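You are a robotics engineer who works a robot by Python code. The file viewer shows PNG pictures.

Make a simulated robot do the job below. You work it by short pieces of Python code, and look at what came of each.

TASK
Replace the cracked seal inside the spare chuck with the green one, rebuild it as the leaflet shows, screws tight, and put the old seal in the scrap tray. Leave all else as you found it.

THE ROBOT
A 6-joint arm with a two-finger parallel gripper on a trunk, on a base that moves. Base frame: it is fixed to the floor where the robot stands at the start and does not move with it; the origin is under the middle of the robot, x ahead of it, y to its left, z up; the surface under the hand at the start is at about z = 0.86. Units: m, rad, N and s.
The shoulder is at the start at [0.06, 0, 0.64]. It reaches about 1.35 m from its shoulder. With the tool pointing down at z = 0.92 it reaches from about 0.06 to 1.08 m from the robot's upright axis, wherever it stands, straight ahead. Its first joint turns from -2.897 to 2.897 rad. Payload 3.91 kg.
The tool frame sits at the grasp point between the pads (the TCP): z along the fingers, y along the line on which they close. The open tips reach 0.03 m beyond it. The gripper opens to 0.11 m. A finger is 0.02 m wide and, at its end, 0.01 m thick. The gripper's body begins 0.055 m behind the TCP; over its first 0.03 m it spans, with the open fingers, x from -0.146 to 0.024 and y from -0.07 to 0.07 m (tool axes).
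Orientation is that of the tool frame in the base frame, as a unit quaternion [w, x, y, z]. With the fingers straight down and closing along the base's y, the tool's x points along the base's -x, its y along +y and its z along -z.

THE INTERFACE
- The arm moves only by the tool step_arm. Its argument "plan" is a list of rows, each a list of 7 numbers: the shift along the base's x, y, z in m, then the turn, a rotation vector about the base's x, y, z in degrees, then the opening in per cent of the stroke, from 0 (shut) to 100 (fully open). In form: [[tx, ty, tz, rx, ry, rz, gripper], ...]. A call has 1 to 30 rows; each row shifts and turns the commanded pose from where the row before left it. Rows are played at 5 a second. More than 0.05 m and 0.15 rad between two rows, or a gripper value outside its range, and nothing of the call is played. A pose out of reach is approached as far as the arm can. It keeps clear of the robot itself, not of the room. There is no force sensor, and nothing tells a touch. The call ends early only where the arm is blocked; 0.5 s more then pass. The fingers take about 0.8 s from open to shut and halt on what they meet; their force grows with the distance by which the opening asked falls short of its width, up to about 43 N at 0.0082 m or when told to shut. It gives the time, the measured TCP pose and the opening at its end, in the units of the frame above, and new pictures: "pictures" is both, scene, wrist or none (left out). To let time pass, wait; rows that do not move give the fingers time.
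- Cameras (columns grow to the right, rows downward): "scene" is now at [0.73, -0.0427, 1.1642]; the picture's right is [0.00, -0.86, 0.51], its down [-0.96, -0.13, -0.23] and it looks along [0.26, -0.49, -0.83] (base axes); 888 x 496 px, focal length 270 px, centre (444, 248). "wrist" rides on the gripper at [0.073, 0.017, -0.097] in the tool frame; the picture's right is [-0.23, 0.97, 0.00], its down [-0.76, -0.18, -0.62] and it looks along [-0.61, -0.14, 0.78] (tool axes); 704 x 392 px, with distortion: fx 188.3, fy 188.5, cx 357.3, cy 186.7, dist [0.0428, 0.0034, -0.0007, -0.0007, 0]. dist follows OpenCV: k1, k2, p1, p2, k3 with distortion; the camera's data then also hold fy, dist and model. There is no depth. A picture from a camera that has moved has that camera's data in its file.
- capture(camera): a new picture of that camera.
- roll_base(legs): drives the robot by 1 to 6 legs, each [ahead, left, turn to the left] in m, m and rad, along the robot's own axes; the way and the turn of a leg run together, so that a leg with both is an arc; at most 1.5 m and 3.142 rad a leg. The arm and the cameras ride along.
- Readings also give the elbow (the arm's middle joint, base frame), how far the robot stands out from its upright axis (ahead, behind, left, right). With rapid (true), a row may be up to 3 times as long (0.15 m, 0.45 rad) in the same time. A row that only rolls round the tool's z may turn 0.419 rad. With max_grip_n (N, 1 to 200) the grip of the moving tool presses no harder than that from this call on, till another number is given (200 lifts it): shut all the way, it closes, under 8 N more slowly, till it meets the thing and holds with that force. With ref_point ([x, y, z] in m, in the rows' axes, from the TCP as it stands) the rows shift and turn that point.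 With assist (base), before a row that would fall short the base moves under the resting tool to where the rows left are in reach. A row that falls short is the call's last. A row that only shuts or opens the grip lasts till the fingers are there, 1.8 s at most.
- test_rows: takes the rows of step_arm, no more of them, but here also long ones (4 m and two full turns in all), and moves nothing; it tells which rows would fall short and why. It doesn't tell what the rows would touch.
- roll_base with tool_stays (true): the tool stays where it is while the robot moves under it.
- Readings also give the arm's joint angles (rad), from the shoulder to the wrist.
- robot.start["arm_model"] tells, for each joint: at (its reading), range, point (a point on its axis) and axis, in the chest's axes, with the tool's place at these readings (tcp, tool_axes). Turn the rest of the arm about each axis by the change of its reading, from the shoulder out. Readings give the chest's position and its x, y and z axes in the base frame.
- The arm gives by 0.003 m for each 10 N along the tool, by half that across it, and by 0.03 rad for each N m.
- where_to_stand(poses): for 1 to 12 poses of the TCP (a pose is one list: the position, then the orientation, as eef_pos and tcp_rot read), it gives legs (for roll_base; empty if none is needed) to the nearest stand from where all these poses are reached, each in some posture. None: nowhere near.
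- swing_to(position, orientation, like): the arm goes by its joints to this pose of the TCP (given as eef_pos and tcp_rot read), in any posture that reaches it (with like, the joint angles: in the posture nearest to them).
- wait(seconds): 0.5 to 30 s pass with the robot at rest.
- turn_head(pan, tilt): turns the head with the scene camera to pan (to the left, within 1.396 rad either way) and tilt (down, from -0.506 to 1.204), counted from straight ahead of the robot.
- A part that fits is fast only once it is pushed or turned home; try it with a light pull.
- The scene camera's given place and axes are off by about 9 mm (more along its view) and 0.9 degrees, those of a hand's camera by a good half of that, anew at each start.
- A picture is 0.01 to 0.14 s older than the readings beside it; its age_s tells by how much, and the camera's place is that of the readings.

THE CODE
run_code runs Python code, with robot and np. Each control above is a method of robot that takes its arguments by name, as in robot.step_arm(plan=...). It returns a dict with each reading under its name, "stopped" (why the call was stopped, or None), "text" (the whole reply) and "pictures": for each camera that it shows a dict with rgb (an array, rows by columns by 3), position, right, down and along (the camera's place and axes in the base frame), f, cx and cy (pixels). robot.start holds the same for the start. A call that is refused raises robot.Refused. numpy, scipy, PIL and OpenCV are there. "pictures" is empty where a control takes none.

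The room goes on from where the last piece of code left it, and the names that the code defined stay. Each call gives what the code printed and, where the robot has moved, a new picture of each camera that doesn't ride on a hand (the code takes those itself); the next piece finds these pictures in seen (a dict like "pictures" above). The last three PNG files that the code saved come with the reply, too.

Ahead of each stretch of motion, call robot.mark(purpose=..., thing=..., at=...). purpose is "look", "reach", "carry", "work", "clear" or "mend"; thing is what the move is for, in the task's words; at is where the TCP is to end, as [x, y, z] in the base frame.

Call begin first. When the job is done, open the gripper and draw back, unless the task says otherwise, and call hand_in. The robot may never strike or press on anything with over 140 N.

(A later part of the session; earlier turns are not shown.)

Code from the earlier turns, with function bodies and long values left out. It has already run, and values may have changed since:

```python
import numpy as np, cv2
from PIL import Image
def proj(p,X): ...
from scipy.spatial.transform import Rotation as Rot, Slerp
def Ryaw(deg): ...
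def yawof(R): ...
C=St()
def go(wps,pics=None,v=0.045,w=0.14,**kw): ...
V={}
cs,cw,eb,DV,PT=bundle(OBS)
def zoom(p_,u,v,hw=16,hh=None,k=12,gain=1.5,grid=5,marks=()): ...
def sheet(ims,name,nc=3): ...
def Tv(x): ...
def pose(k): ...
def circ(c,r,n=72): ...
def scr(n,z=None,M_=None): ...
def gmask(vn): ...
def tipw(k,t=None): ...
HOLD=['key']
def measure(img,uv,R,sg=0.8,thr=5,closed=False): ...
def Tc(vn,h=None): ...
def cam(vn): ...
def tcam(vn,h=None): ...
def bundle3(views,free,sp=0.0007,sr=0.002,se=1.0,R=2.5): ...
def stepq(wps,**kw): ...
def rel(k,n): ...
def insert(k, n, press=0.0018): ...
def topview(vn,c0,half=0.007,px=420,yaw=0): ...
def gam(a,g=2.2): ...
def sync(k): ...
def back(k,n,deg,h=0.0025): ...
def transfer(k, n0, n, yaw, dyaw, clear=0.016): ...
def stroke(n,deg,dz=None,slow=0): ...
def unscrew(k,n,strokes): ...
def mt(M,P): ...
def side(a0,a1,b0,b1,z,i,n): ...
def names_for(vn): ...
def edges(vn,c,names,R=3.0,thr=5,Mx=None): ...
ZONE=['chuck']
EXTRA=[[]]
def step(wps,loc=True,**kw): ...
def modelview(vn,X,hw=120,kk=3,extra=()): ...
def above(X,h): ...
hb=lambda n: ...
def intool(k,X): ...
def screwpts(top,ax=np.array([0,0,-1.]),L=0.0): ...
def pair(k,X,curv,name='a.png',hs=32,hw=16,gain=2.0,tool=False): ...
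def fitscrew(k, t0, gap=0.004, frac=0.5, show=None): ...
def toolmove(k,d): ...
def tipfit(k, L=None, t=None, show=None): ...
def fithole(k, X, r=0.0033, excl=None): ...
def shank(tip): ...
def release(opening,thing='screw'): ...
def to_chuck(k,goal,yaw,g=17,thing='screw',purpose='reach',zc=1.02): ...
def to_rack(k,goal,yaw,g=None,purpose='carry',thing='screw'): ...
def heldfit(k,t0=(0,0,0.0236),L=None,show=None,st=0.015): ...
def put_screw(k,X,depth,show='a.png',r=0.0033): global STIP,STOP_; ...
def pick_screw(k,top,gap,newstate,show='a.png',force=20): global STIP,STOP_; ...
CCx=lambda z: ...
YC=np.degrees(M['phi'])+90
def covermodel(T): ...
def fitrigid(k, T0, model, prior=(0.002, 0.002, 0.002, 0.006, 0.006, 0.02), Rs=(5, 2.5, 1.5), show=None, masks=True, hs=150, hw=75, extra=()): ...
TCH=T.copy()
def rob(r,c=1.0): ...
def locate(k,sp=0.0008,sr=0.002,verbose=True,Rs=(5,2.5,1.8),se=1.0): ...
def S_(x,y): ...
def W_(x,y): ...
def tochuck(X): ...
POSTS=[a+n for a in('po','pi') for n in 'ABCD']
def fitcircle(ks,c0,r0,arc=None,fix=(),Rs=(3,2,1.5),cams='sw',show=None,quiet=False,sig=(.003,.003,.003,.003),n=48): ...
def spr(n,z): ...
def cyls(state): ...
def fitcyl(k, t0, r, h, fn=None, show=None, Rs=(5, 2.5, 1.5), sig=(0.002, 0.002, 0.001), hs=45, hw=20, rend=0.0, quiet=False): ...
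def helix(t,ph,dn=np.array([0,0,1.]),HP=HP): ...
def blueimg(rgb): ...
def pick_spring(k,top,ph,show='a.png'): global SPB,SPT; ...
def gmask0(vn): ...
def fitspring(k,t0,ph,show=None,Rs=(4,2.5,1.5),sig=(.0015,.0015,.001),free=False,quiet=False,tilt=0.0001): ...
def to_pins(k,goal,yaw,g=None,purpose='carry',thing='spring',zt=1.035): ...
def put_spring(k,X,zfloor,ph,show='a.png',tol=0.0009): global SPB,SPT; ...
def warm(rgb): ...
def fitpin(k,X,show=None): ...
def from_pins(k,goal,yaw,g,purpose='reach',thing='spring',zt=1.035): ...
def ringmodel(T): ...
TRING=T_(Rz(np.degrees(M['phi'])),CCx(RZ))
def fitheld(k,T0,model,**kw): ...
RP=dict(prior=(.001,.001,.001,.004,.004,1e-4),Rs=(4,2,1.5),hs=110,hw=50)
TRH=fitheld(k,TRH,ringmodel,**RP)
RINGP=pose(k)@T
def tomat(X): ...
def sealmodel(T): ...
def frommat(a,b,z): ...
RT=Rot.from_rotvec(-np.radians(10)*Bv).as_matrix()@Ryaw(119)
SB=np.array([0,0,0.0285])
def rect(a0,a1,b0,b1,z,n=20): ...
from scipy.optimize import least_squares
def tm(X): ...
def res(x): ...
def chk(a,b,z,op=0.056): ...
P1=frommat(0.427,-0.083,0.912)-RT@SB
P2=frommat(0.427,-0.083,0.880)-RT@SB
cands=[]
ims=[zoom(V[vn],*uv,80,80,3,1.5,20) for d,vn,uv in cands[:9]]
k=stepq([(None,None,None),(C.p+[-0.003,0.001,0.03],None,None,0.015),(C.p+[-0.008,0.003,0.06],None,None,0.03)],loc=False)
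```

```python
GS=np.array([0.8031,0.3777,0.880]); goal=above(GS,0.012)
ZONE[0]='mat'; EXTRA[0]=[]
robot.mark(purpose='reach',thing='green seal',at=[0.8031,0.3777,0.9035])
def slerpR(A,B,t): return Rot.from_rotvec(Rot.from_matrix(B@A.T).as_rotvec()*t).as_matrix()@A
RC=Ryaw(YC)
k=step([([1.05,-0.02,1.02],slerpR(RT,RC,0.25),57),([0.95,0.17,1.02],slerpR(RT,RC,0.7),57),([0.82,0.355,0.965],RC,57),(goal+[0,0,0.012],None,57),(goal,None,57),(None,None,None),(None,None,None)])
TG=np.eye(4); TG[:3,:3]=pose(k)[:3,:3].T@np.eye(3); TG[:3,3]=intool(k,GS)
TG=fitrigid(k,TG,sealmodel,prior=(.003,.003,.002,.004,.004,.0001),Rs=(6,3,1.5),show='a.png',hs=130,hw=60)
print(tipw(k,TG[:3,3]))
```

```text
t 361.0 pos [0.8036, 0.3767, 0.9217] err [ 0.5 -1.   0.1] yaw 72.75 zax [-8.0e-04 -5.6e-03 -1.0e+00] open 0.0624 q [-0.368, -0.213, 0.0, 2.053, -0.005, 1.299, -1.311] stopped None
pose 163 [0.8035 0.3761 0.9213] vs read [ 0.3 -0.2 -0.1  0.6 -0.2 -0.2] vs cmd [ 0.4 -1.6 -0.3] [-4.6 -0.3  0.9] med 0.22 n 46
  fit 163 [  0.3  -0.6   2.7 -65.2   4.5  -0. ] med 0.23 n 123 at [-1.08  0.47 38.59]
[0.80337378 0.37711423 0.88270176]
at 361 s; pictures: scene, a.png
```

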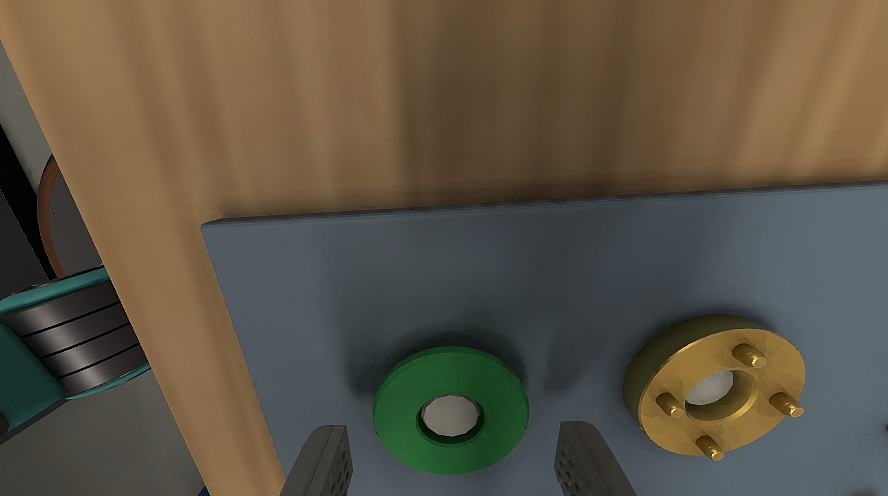

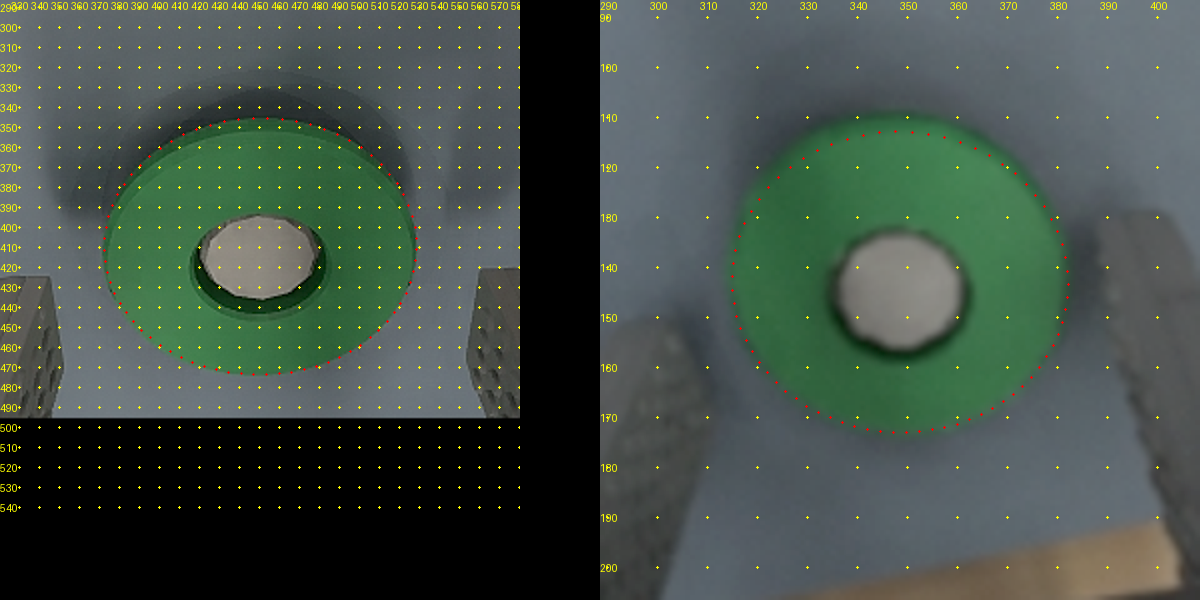

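```python
def silh(cpos,T,r,h,n=60):
    # silhouette points of a short cylinder (top centre T origin, z up in T) seen from cpos
    o=T[:3,:3].T@(cpos-T[:3,3]); ph=np.linspace(0,2*np.pi,n,endpoint=False); d=np.c_[np.cos(ph),np.sin(ph)]
    near=(d@o[:2]-r)>0
    return d,near
def fitdisc(k,T0,r0,h0,sr=.0003,sh=.0005,Rs=(5,2.5,1.5),show='a.png',prior=(.003,.003,.003,.003,.003),hs=110,hw=50,ch=0.0006):
    cams={c_:tcam(c_+k) for c_ in 'sw'}; hd=V['s'+k]['held']; V['s'+k]['held']=V['w'+k]['held']=None
    gm={c_:gmask(c_+k) for c_ in 'sw'}; V['s'+k]['held']=V['w'+k]['held']=hd
    cp={c_:Tc(c_+k)[:3,3] for c_ in 'sw'}; x=np.array([0,0,0,0,0,r0,h0],float); x0=x.copy()
    SL_={c_:silh(cp[c_],T0,r0,h0) for c_ in 'sw'}
    def pts(x,c_):
        T=T0@Tv(np.r_[x[:5],0]); d,near=SL_[c_]; P=np.c_[d*x[5],np.where(near,-x[6]+ch,-ch)]; return (T[:3,:3]@P.T).T+T[:3,3]
    for R in Rs:
        E=[]
        for c_,c in cams.items():
            uv=proj(c,pts(x,c_)); I,U,nn=measure(V[c_+k]['rgb'],uv,R if c_=='s' else max(1.5,R*.5),0.8 if c_=='s' else .5,4)
            near=SL_[c_][1]; sm=(near==np.roll(near,1))&(near==np.roll(near,-1))
            ok=(gm[c_][uv[I,1].astype(int),uv[I,0].astype(int)]==0)&sm[I]; E.append((c_,I[ok],U[ok],nn[ok]))
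        f=lambda x: np.concatenate([rob(((proj(cams[c_],pts(x,c_)[I])-U)*nn).sum(1)/.5) for c_,I,U,nn in E]+[(x-x0)/[*prior,sr,sh]])
        sol=least_squares(f,x,x_scale=[.001]*3+[.01]*2+[.001]*2); x=sol.x
    T=T0@Tv(np.r_[x[:5],0]); print('  disc',k,np.round(x*1000,2),'med %.2f n %d'%(np.median(np.abs(sol.fun))*.5,len(sol.fun)),'at',np.round(T[:3,3]*1000,2))
    if show:
        ims=[]
        for c_,h in(('s',hs),('w',hw)):
            u,v=proj(cams[c_],T[:3,3]); ims.append(zoom(V[c_+k],u,v,h,h,int(700/(2*h)),1.5,0,[proj(cams[c_],pts(x,c_))]))
        sheet(ims,show)
    return T
TG=np.eye(4); TG[:3,:3]=pose(k)[:3,:3].T; TG[:3,3]=intool(k,GS+[0,0,0.003])
TG=fitdisc(k,TG,0.0268,0.005,sr=.002,sh=.002); print(tipw(k,TG[:3,3]))
T2=np.eye(4); T2[:3,:3]=pose('158')[:3,:3].T; T2[:3,3]=intool('158',np.array([*CCx(0.903)[:2],0.903]))
T2=fitdisc('158',T2,0.0268,0.005,sr=.002,sh=.002,show='b.png'); print(tipw('158',T2[:3,3]))
```

```text
disc 163 [-0.17 -2.   -0.19 -1.46  0.7  26.71  5.3 ] med 0.16 n 119 at [ 0.41  0.47 38.49]
[0.80292793 0.37569702 0.88280741]
  disc 158 [ 0.17  0.71  0.03 -1.19 -0.4  26.19  6.06] med 0.18 n 64 at [-1.84 -0.35 23.08]
[ 0.88274551 -0.19470603  0.90303033]
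at 361 s; pictures: a.png, b.png
```

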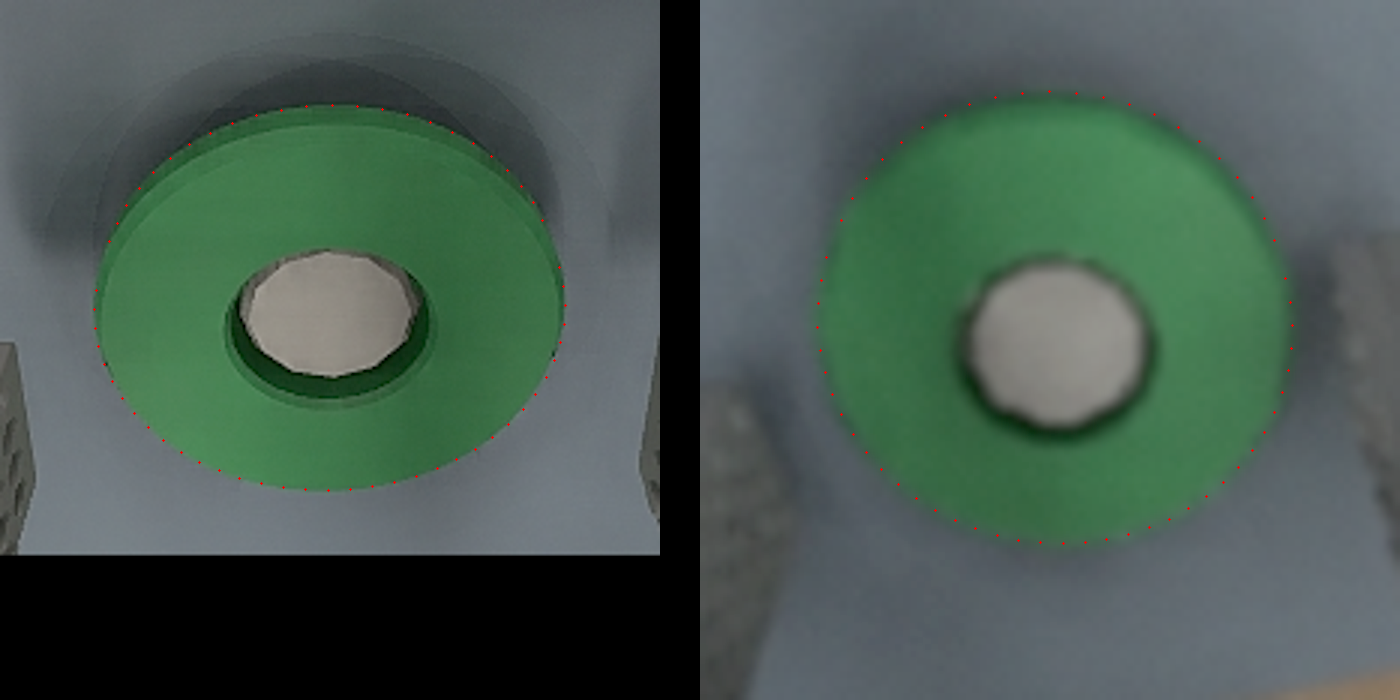

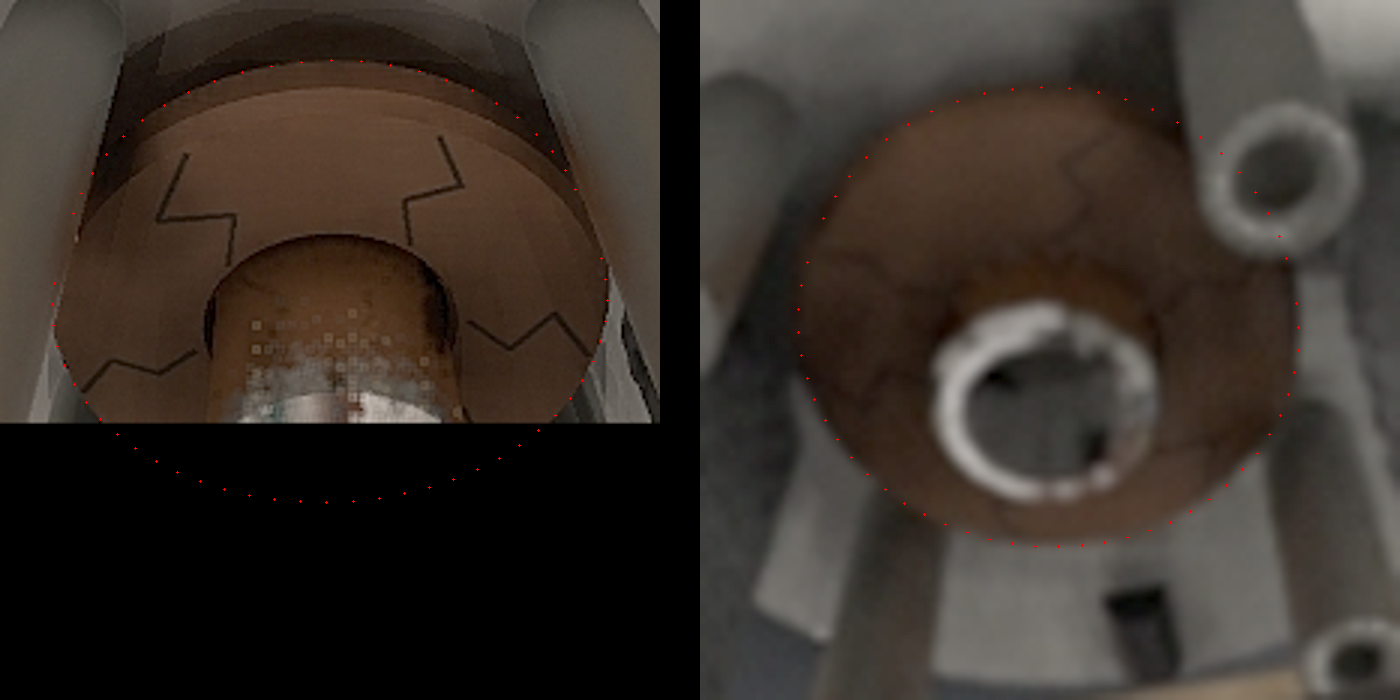

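```python
sync(k); GS=tipw(k,TG[:3,3])
k=stepq([(toolmove(k,TG[:3,3]-[0,0,0.0232]),None,55,0.008),(None,None,None)])
TG=np.eye(4); TG[:3,:3]=pose(k)[:3,:3].T; TG[:3,3]=intool(k,GS); TG=fitdisc(k,TG,0.0267,0.0053)
t=TG[:3,3]
if abs(t[1])<0.0012 and abs(t[0])<0.0025 and abs(t[2]-0.0232)<0.0015:
    go([(None,None,0)],max_grip_n=15); HOLD[0]='seal'; sync(k)
    robot.mark(purpose='carry',thing='green seal',at=[0.8826,-0.1954,0.926])
    k=stepq([(C.p+[0,0,0.006],None,None,0.003),(C.p+[0,0,0.022],None,None,0.008)])
    TG[1,3]=0; TG=fitdisc(k,TG,0.0267,0.0053,show='b.png',prior=(.002,.001,.002,.01,.01)); print(C.last['opening'])
```

```text
disc 164 [-0.13 -0.13 -0.42 -0.06 -1.14 26.78  5.02] med 0.15 n 83 at [-0.23 -0.72 24.13]
t 363.1 pos [0.8023, 0.376, 0.9069] err [-0.6  0.2  0.9] yaw 72.75 zax [-0.0048 -0.0036 -1.    ] open 0.0533 q [-0.37, -0.208, 0.0, 2.077, -0.005, 1.274, -1.311] stopped None
  disc 165 [ 0.06 -0.25  0.43  1.24  9.81 26.71  4.81] med 0.12 n 68 at [-1.000e-02 -1.300e-01  2.369e+01]
0.0533
at 364 s; pictures: scene, a.png, b.png
```

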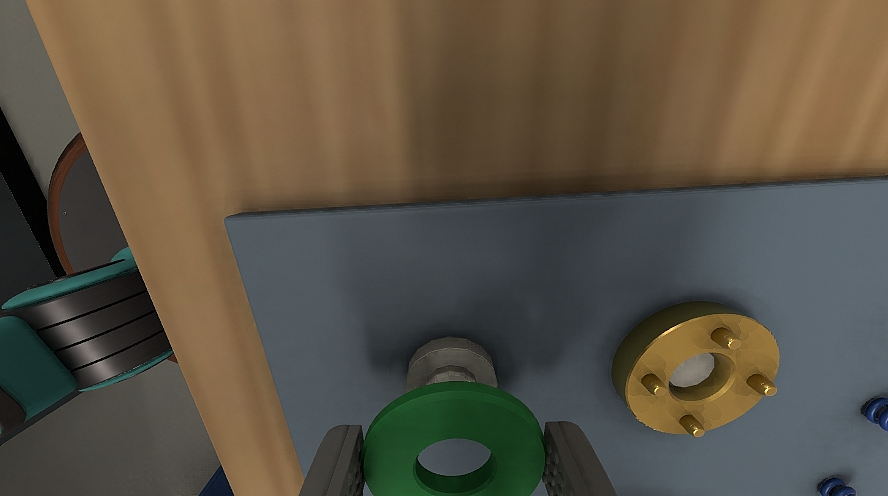

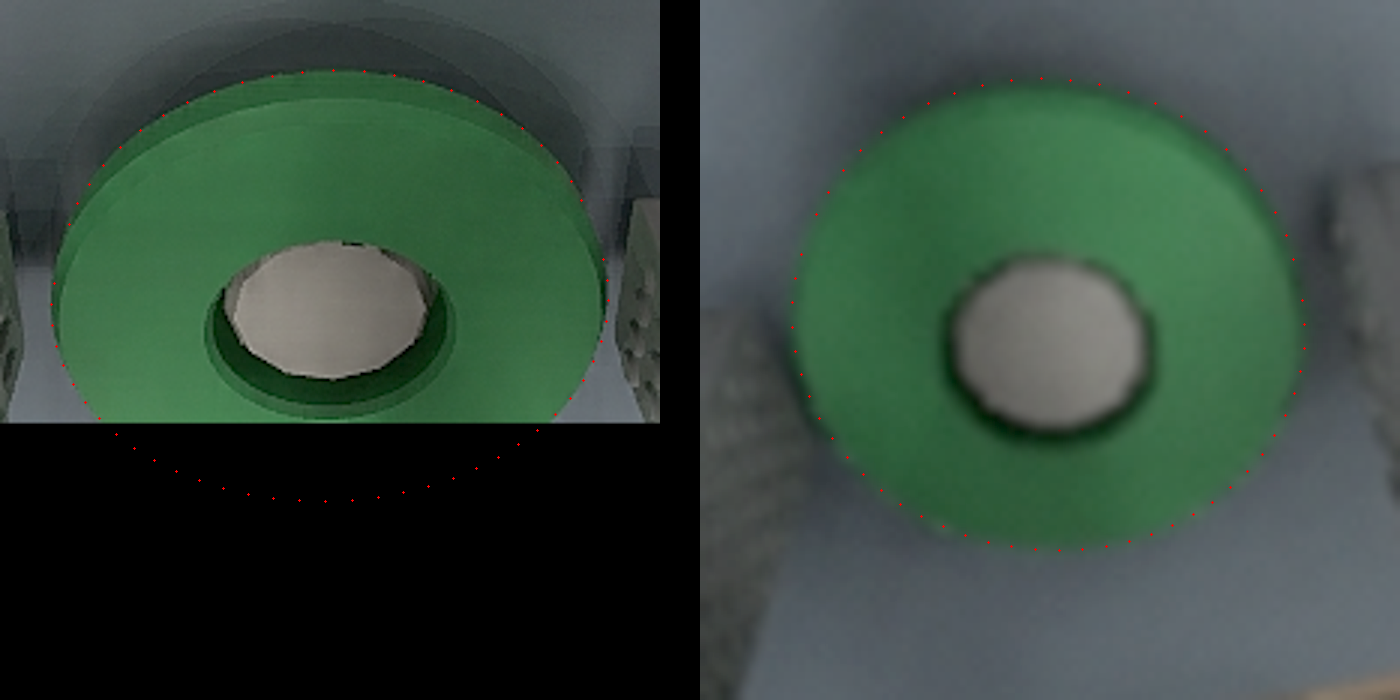

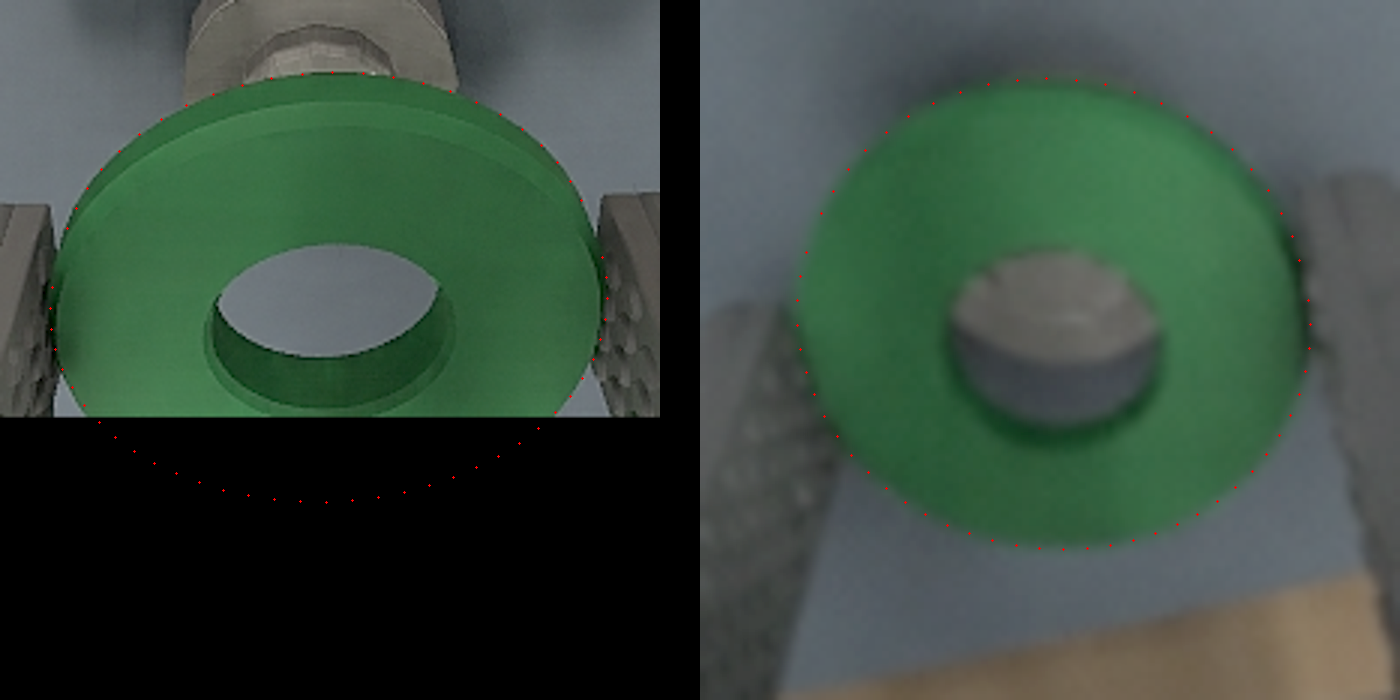

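```python
HUB=np.array([*CCx(0.916)[:2],0.916]); print(HUB, tipw('158',T2[:3,3]))
ZONE[0]='chuck'; EXTRA[0]=POSTS; sync(k)
SBOT=TG[:3,3]+[0,0,0.005]; goal=HUB+[0,0,0.019]-RC@SBOT
k=step([([0.812,0.34,0.985],None,None),([0.865,0.11,1.035],None,None),([0.882,-0.06,1.035],None,None),([0.884,-0.175,0.995],None,None),(goal+[0,0,0.012],None,None),(goal,None,None),(None,None,None),(None,None,None)])
TG=fitdisc(k,TG,0.0267,0.005,prior=(.001,.001,.001,.01,.01),show=None); SBOT=(TG@[0,0,-0.005,1])[:3]
print('seal-hub',np.round((tipw(k,SBOT)-HUB)*1000,2))
pair(k,HUB,[circ(HUB,0.0105,36)]+[circ(scr(n,0.9314),0.005,16) for n in 'ABCD'],'a.png',140,70,1.5)
```

```text
[ 0.88257625 -0.19541928  0.916     ] [ 0.88274551 -0.19470603  0.90303033]
t 369.1 pos [0.8802, -0.1965, 0.9626] err [-2.2 -1.1 -1.1] yaw 72.75 zax [-0.0048 -0.0036 -1.    ] open 0.0533 q [0.421, 0.353, 0.0, 1.318, -0.005, 1.466, -2.101] stopped None
pose 166 [ 0.881  -0.1962  0.9623] vs read [ 0.7  0.7 -0.3  0.2 -1.1 -0.9] vs cmd [-1.4 -0.8 -1.4] [-3.6  3.8  0.2] med 0.28 n 364
  disc 166 [ 3.000e-02  1.000e-02  1.000e-01  4.030e+00 -1.080e+00  2.674e+01
  4.940e+00] med 0.17 n 65 at [-0.04 -0.15 23.6 ]
seal-hub [-1.53 -0.85 17.73]
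at 369 s; pictures: scene, a.png
```

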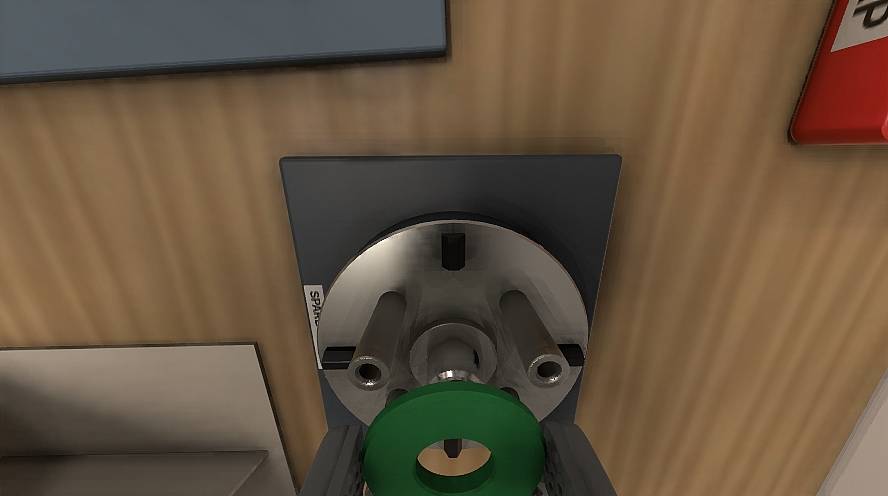

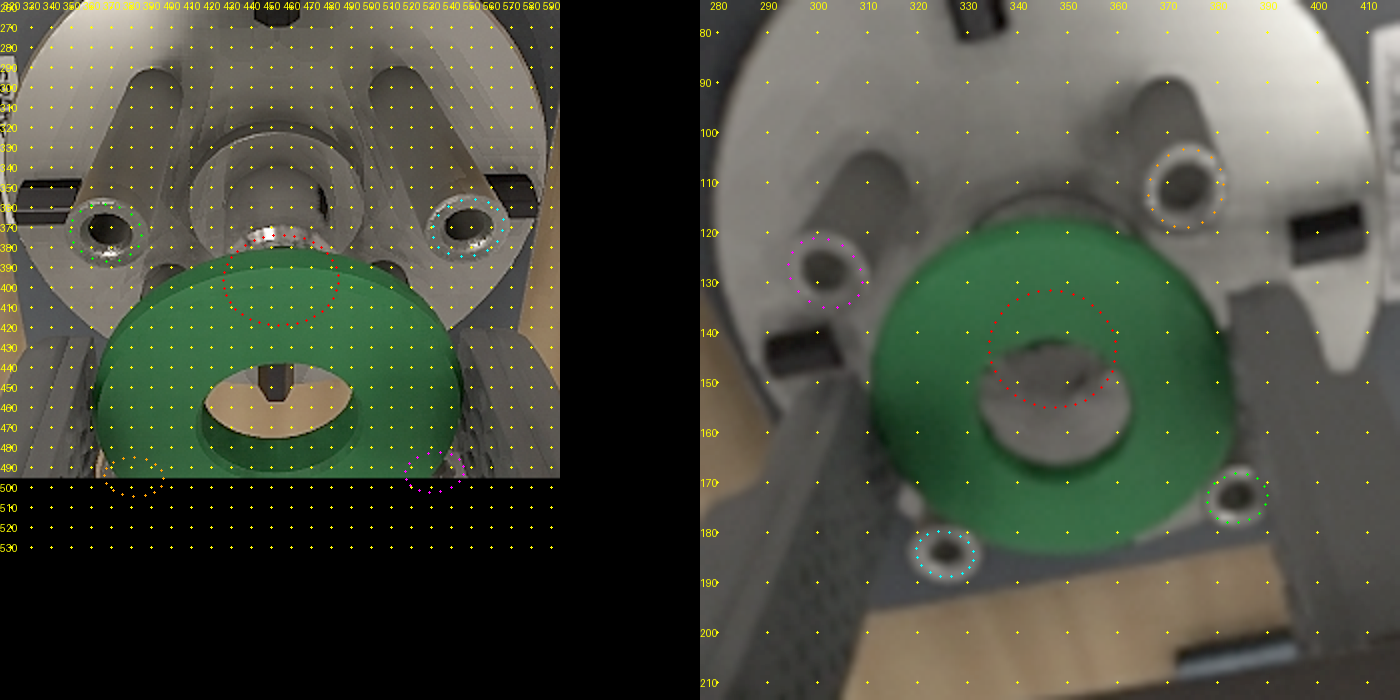

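```python
def center_over(k,tp,X,h,tol=0.0006,gain=.9,v=0.008):
    e=tipw(k,tp)-X; sync(k)
    k=stepq([(C.p-e*[gain,gain,1]+[0,0,h],None,None,v),(None,None,None),(None,None,None)]); e=tipw(k,tp)-X; print(' ',k,'off',np.round(e*1000,2))
    if np.hypot(*e[:2])>tol:
        sync(k); k=stepq([(C.p-e*[gain,gain,0],None,None),(None,None,None),(None,None,None)]); e=tipw(k,tp)-X; print(' ',k,'off',np.round(e*1000,2))
    return k,e
k,e=center_over(k,SBOT,HUB,0.002,tol=0.0008)
pair(k,HUB,[circ(HUB,0.0105,36)],'a.png',100,50,1.5)
if np.hypot(*e[:2])<0.001:
    sync(k); lat=-np.array([e[0],e[1],0])*.7; dz=0.8982-tipw(k,SBOT)[2]
    k=stepq([(C.p+lat+[0,0,-0.006],None,None,0.002),(C.p+lat+[0,0,dz],None,None,0.003),(None,None,None),(None,None,None)])
    TG2=fitdisc(k,TG,0.0267,0.005,prior=(.001,.001,.002,.03,.03),show='b.png'); print('top',tipw(k,TG2[:3,3]),'lag',(pose(k)[2,3]-C.p[2])*1000)
```

```text
167 off [0.8  0.85 1.44]
  168 off [ 0.38 -0.03  1.76]
  disc 169 [ 2.000e-02  4.200e-01  2.400e-01 -2.177e+01  1.320e+01  2.654e+01
  4.430e+00] med 0.18 n 58 at [-0.44 -0.05 23.36]
top [ 0.88222141 -0.19503709  0.9038657 ] lag 0.4254018402131132
at 373 s; pictures: scene, a.png, b.png
```

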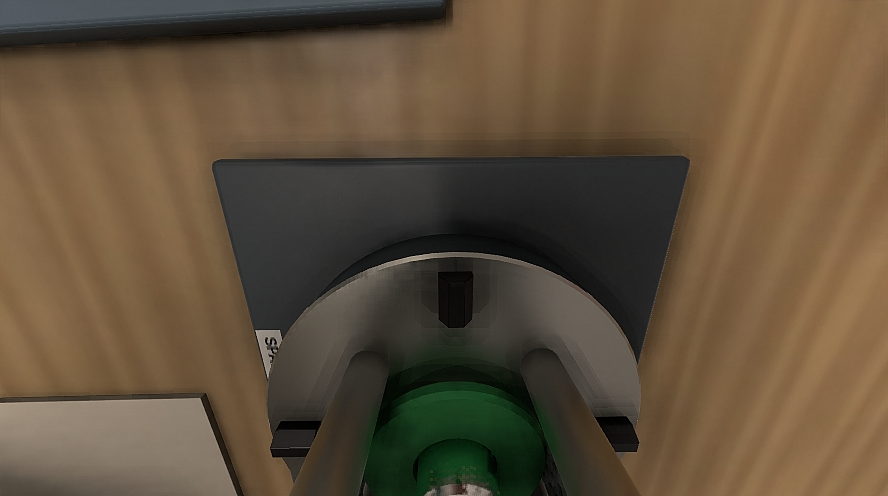

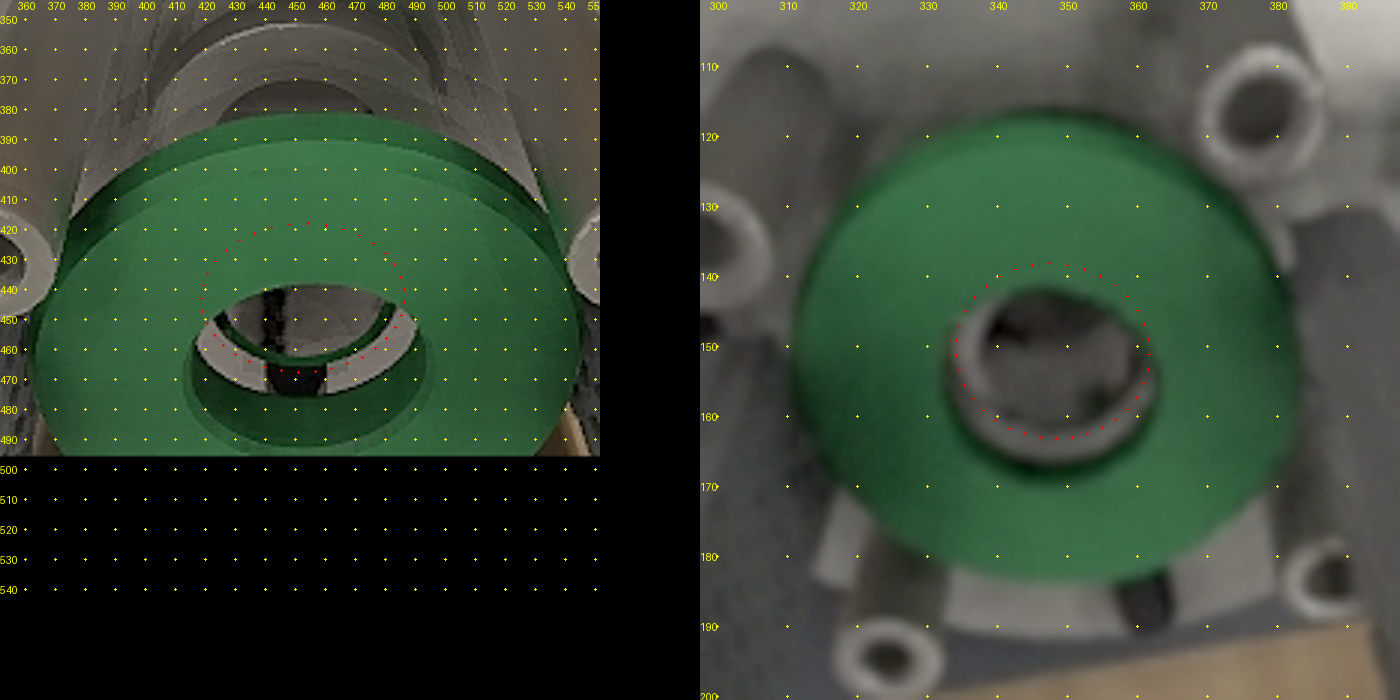

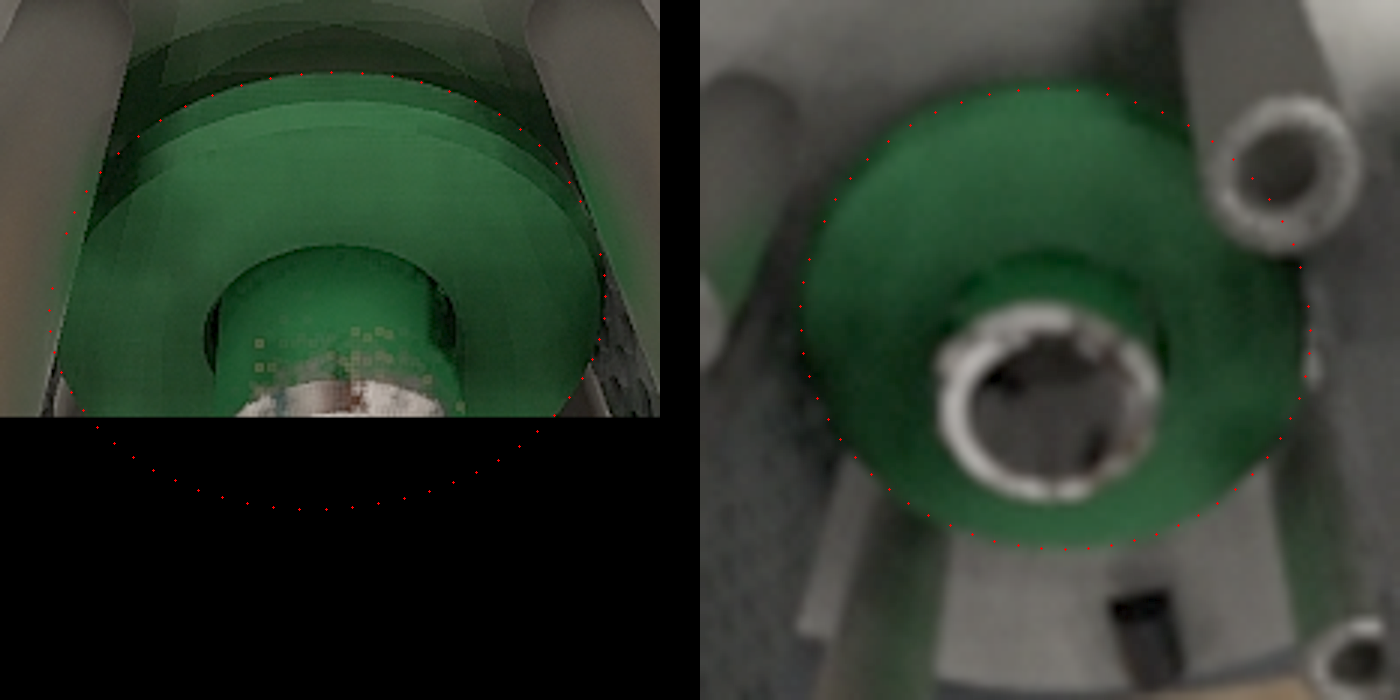

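```python
sync(k); release(55,'green seal')
k1=stepq([(None,None,None),(C.p+[0,0,0.012],None,None,0.006),(C.p+[0,0,0.04],None,None,0.014)])
T2=np.eye(4); T2[:3,:3]=pose(k1)[:3,:3].T; T2[:3,3]=intool(k1,np.array([*CCx(0.903)[:2],0.903]))
T2=fitdisc(k1,T2,0.0267,0.005,show='b.png'); print('seal top',tipw(k1,T2[:3,3]))
print(RINGP if not isinstance(RINGP,np.ndarray) else np.round(RINGP,4)); print(np.round(TRING,4), np.round(TRH,4), np.round(TCH,4))
```

```text
disc 170 [-0.19  0.07 -0.59  0.22  1.03 26.83  4.85] med 0.21 n 107 at [-1.01 -0.48 64.75]
seal top [ 0.8823876  -0.19535031  0.90240526]
[[ 0.9545  0.2982  0.0031  0.8942]
 [-0.2982  0.9545  0.0041  0.3538]
 [-0.0017 -0.0048  1.      0.8804]
 [ 0.      0.      0.      1.    ]]
[[ 0.9546  0.298   0.      0.8826]
 [-0.298   0.9546 -0.     -0.1954]
 [-0.      0.      1.      0.9133]
 [ 0.      0.      0.      1.    ]] [[-1.00e+00  1.00e-03 -4.00e-04 -4.00e-04]
 [ 1.00e-03  1.00e+00  4.80e-03  0.00e+00]
 [ 4.00e-04  4.80e-03 -1.00e+00  2.35e-02]
 [ 0.00e+00  0.00e+00  0.00e+00  1.00e+00]] [[-5.00e-04 -1.00e+00 -3.20e-03  5.00e-04]
 [-1.00e+00  5.00e-04  1.20e-03 -0.00e+00]
 [-1.20e-03  3.20e-03 -1.00e+00  3.26e-02]
 [ 0.00e+00  0.00e+00  0.00e+00  1.00e+00]]
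at 375 s; pictures: scene, b.png
```

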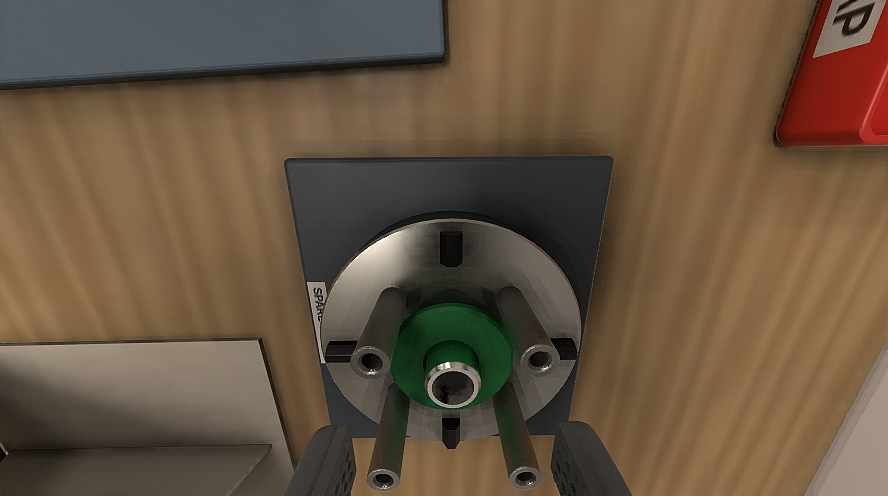

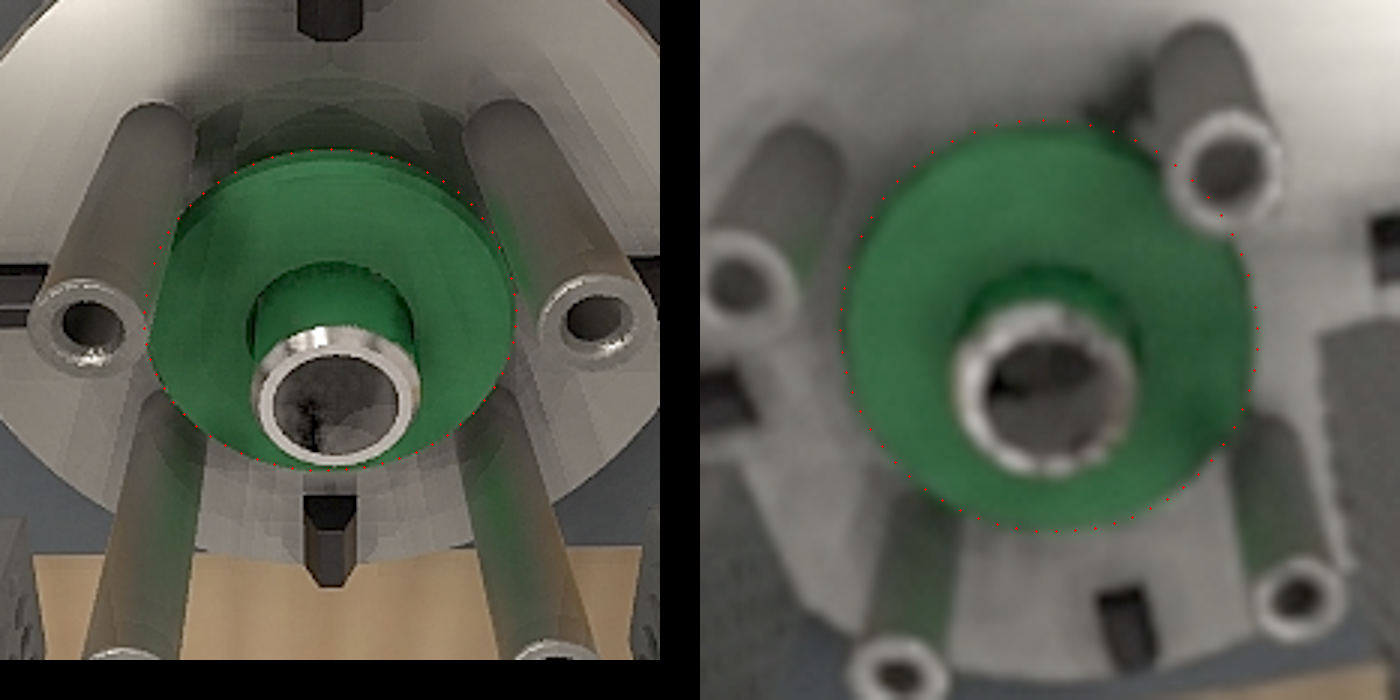

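```python
sync(k1); goal=above(RINGP[:3,3],0.010); ZONE[0]='mat'; EXTRA[0]=[]
robot.mark(purpose='reach',thing='brass ring',at=[0.8942,0.3538,0.9039])
k=step([([0.885,-0.17,1.0],None,58),([0.89,-0.06,1.035],None,58),([0.895,0.11,1.035],None,58),([0.895,0.325,0.975],None,58),(goal+[0,0,0.015],None,58),(goal,None,58),(None,None,None),(None,None,None)])
TR=fitrigid(k,np.linalg.inv(pose(k))@RINGP,ringmodel,show='a.png',**RP); print(tipw(k,TR[:3,3]))
```

```text
t 379.4 pos [0.8952, 0.3538, 0.9202] err [1.  0.  0.2] yaw 72.75 zax [-0.006  -0.0019 -1.    ] open 0.0641 q [-0.335, -0.052, 0.0, 1.904, -0.003, 1.292, -1.346] stopped None
pose 171 [0.8955 0.3541 0.9194] vs read [ 0.6  0.4 -0.1  1.8 -1.2  4.2] vs cmd [ 1.3  0.4 -0.6] [-0.3  4.4  5.4] med 0.43 n 54
  fit 171 [ 0.  -0.9 -0.5  1.7 -1.4 -0. ] med 0.18 n 202 at [ 1.53  0.97 39.5 ]
[0.89396829 0.35293313 0.87988109]
at 379 s; pictures: scene, a.png
```

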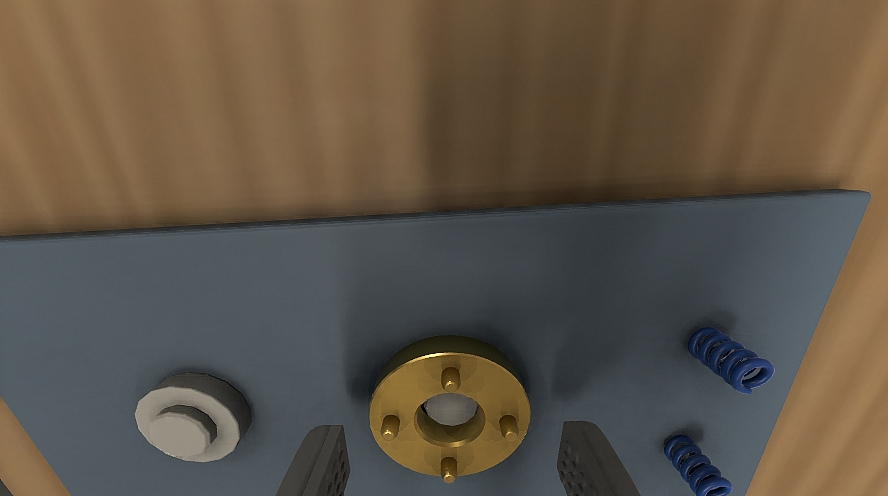

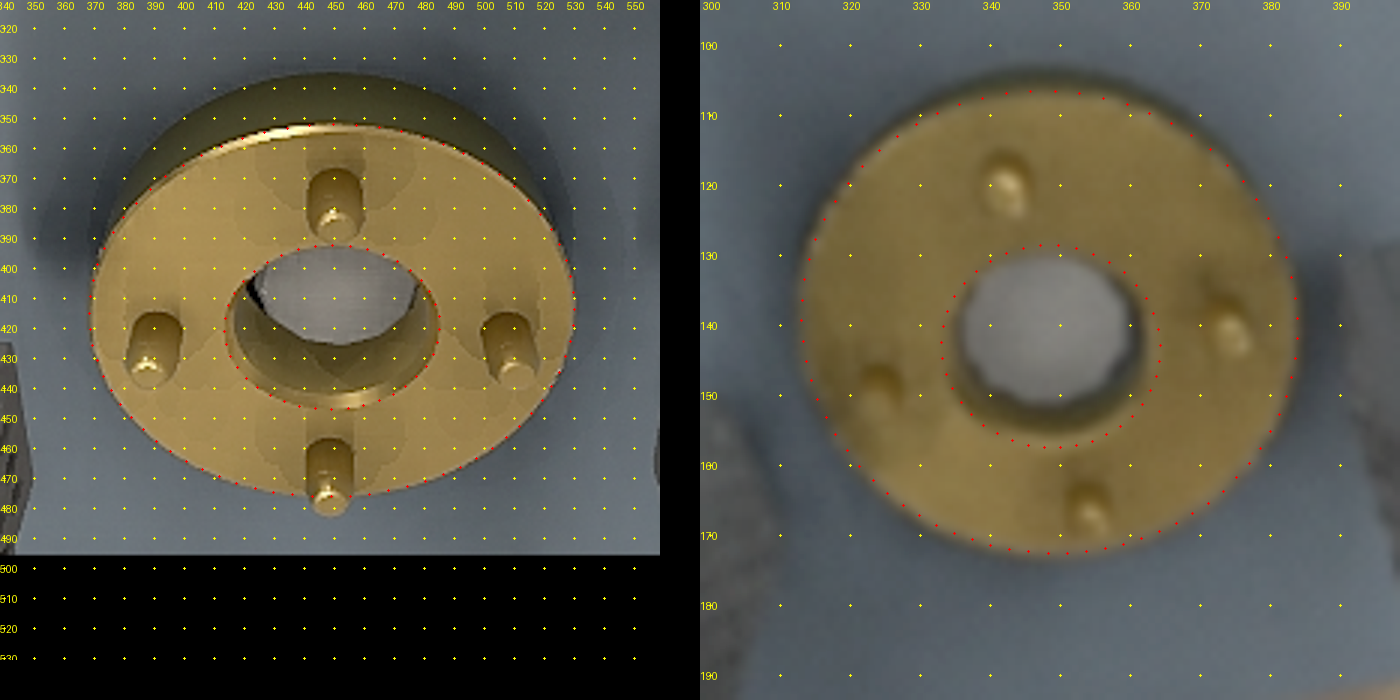

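```python
sync(k); RW=pose(k)@TR
k=stepq([(toolmove(k,TR[:3,3]-[0,0,0.0233]),None,57,0.008),(None,None,None)])
TR=fitrigid(k,np.linalg.inv(pose(k))@RW,ringmodel,show='a.png',**RP); t=TR[:3,3]
if abs(t[1])<0.0013 and abs(t[0])<0.0025 and abs(t[2]-0.0235)<0.0015:
    go([(None,None,0)],max_grip_n=25); HOLD[0]='ring'; sync(k)
    robot.mark(purpose='carry',thing='brass ring',at=[0.8826,-0.1954,0.937])
    k=stepq([(C.p+[0,0,0.006],None,None,0.003),(C.p+[0,0,0.022],None,None,0.008)])
    TR[1,3]=0; TR=fitheld(k,TR,ringmodel,show='b.png',**RP); print(C.last['opening'])
```

```text
fit 172 [-0.   0.6  0.1 -0.4 -0.3 -0. ] med 0.23 n 160 at [ 0.04 -0.49 25.03]
at 380 s; pictures: scene, a.png
```

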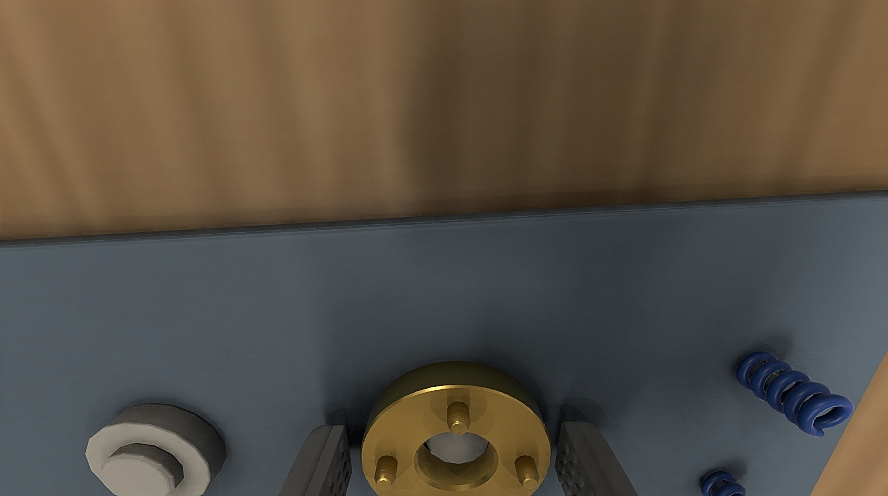

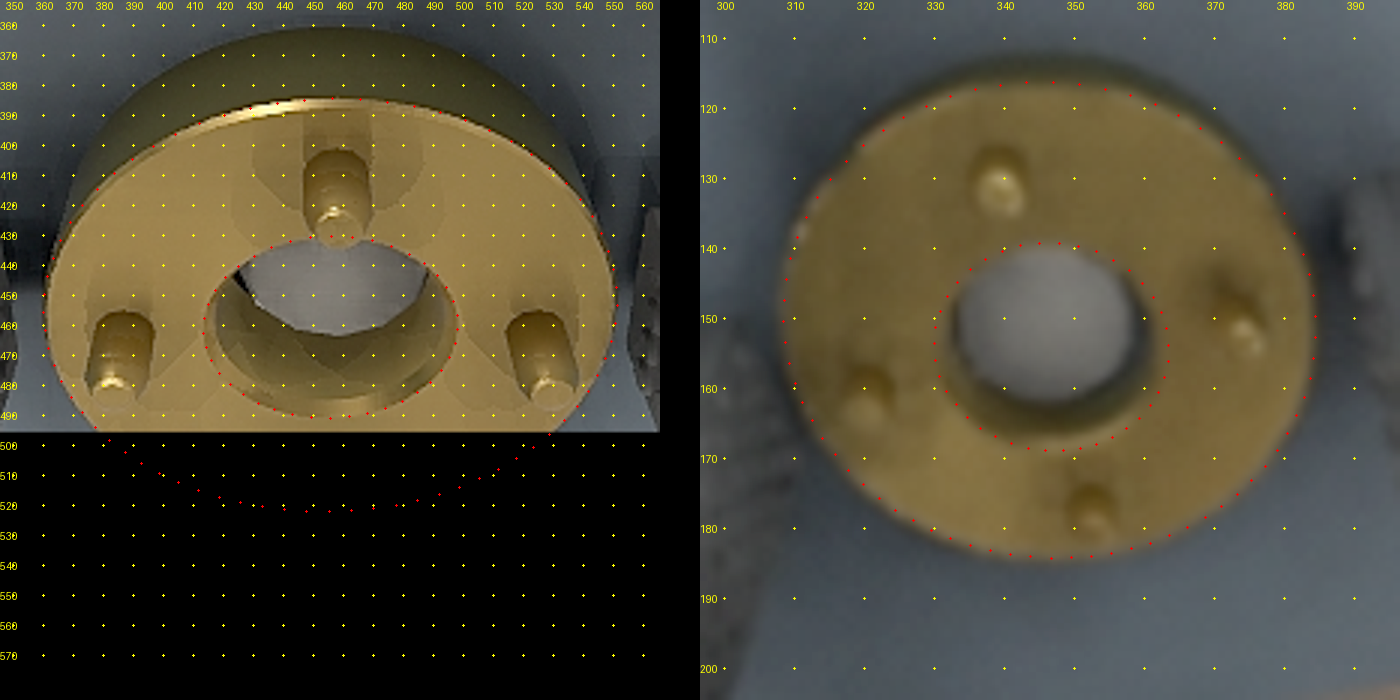

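```python
sync(k); go([(toolmove(k,[0,-0.0004,0.002]),None,None),(None,None,0)],max_grip_n=25); HOLD[0]='ring'
robot.mark(purpose='carry',thing='brass ring',at=[0.8826,-0.1954,0.937])
k=stepq([(C.p+[0,0,0.006],None,None,0.003),(C.p+[0,0,0.022],None,None,0.008)])
TR[1,3]=0; TR[2,3]=0.0235; TR=fitheld(k,TR,ringmodel,show='b.png',**RP); print(C.last['opening'])
```

```text
t 381.1 pos [0.8937, 0.3519, 0.9039] err [-0.5 -1.8  0.9] yaw 72.75 zax [-8.0e-04 -5.6e-03 -1.0e+00] open 0.0556 q [-0.333, -0.051, 0.0, 1.934, -0.007, 1.257, -1.347] stopped None
  fit 173 [-0.   0.5  0.7  0.2 -0.9 -0. ] med 0.20 n 135 at [-0.5   0.04 22.81]
0.0556
at 382 s; pictures: scene, b.png
```

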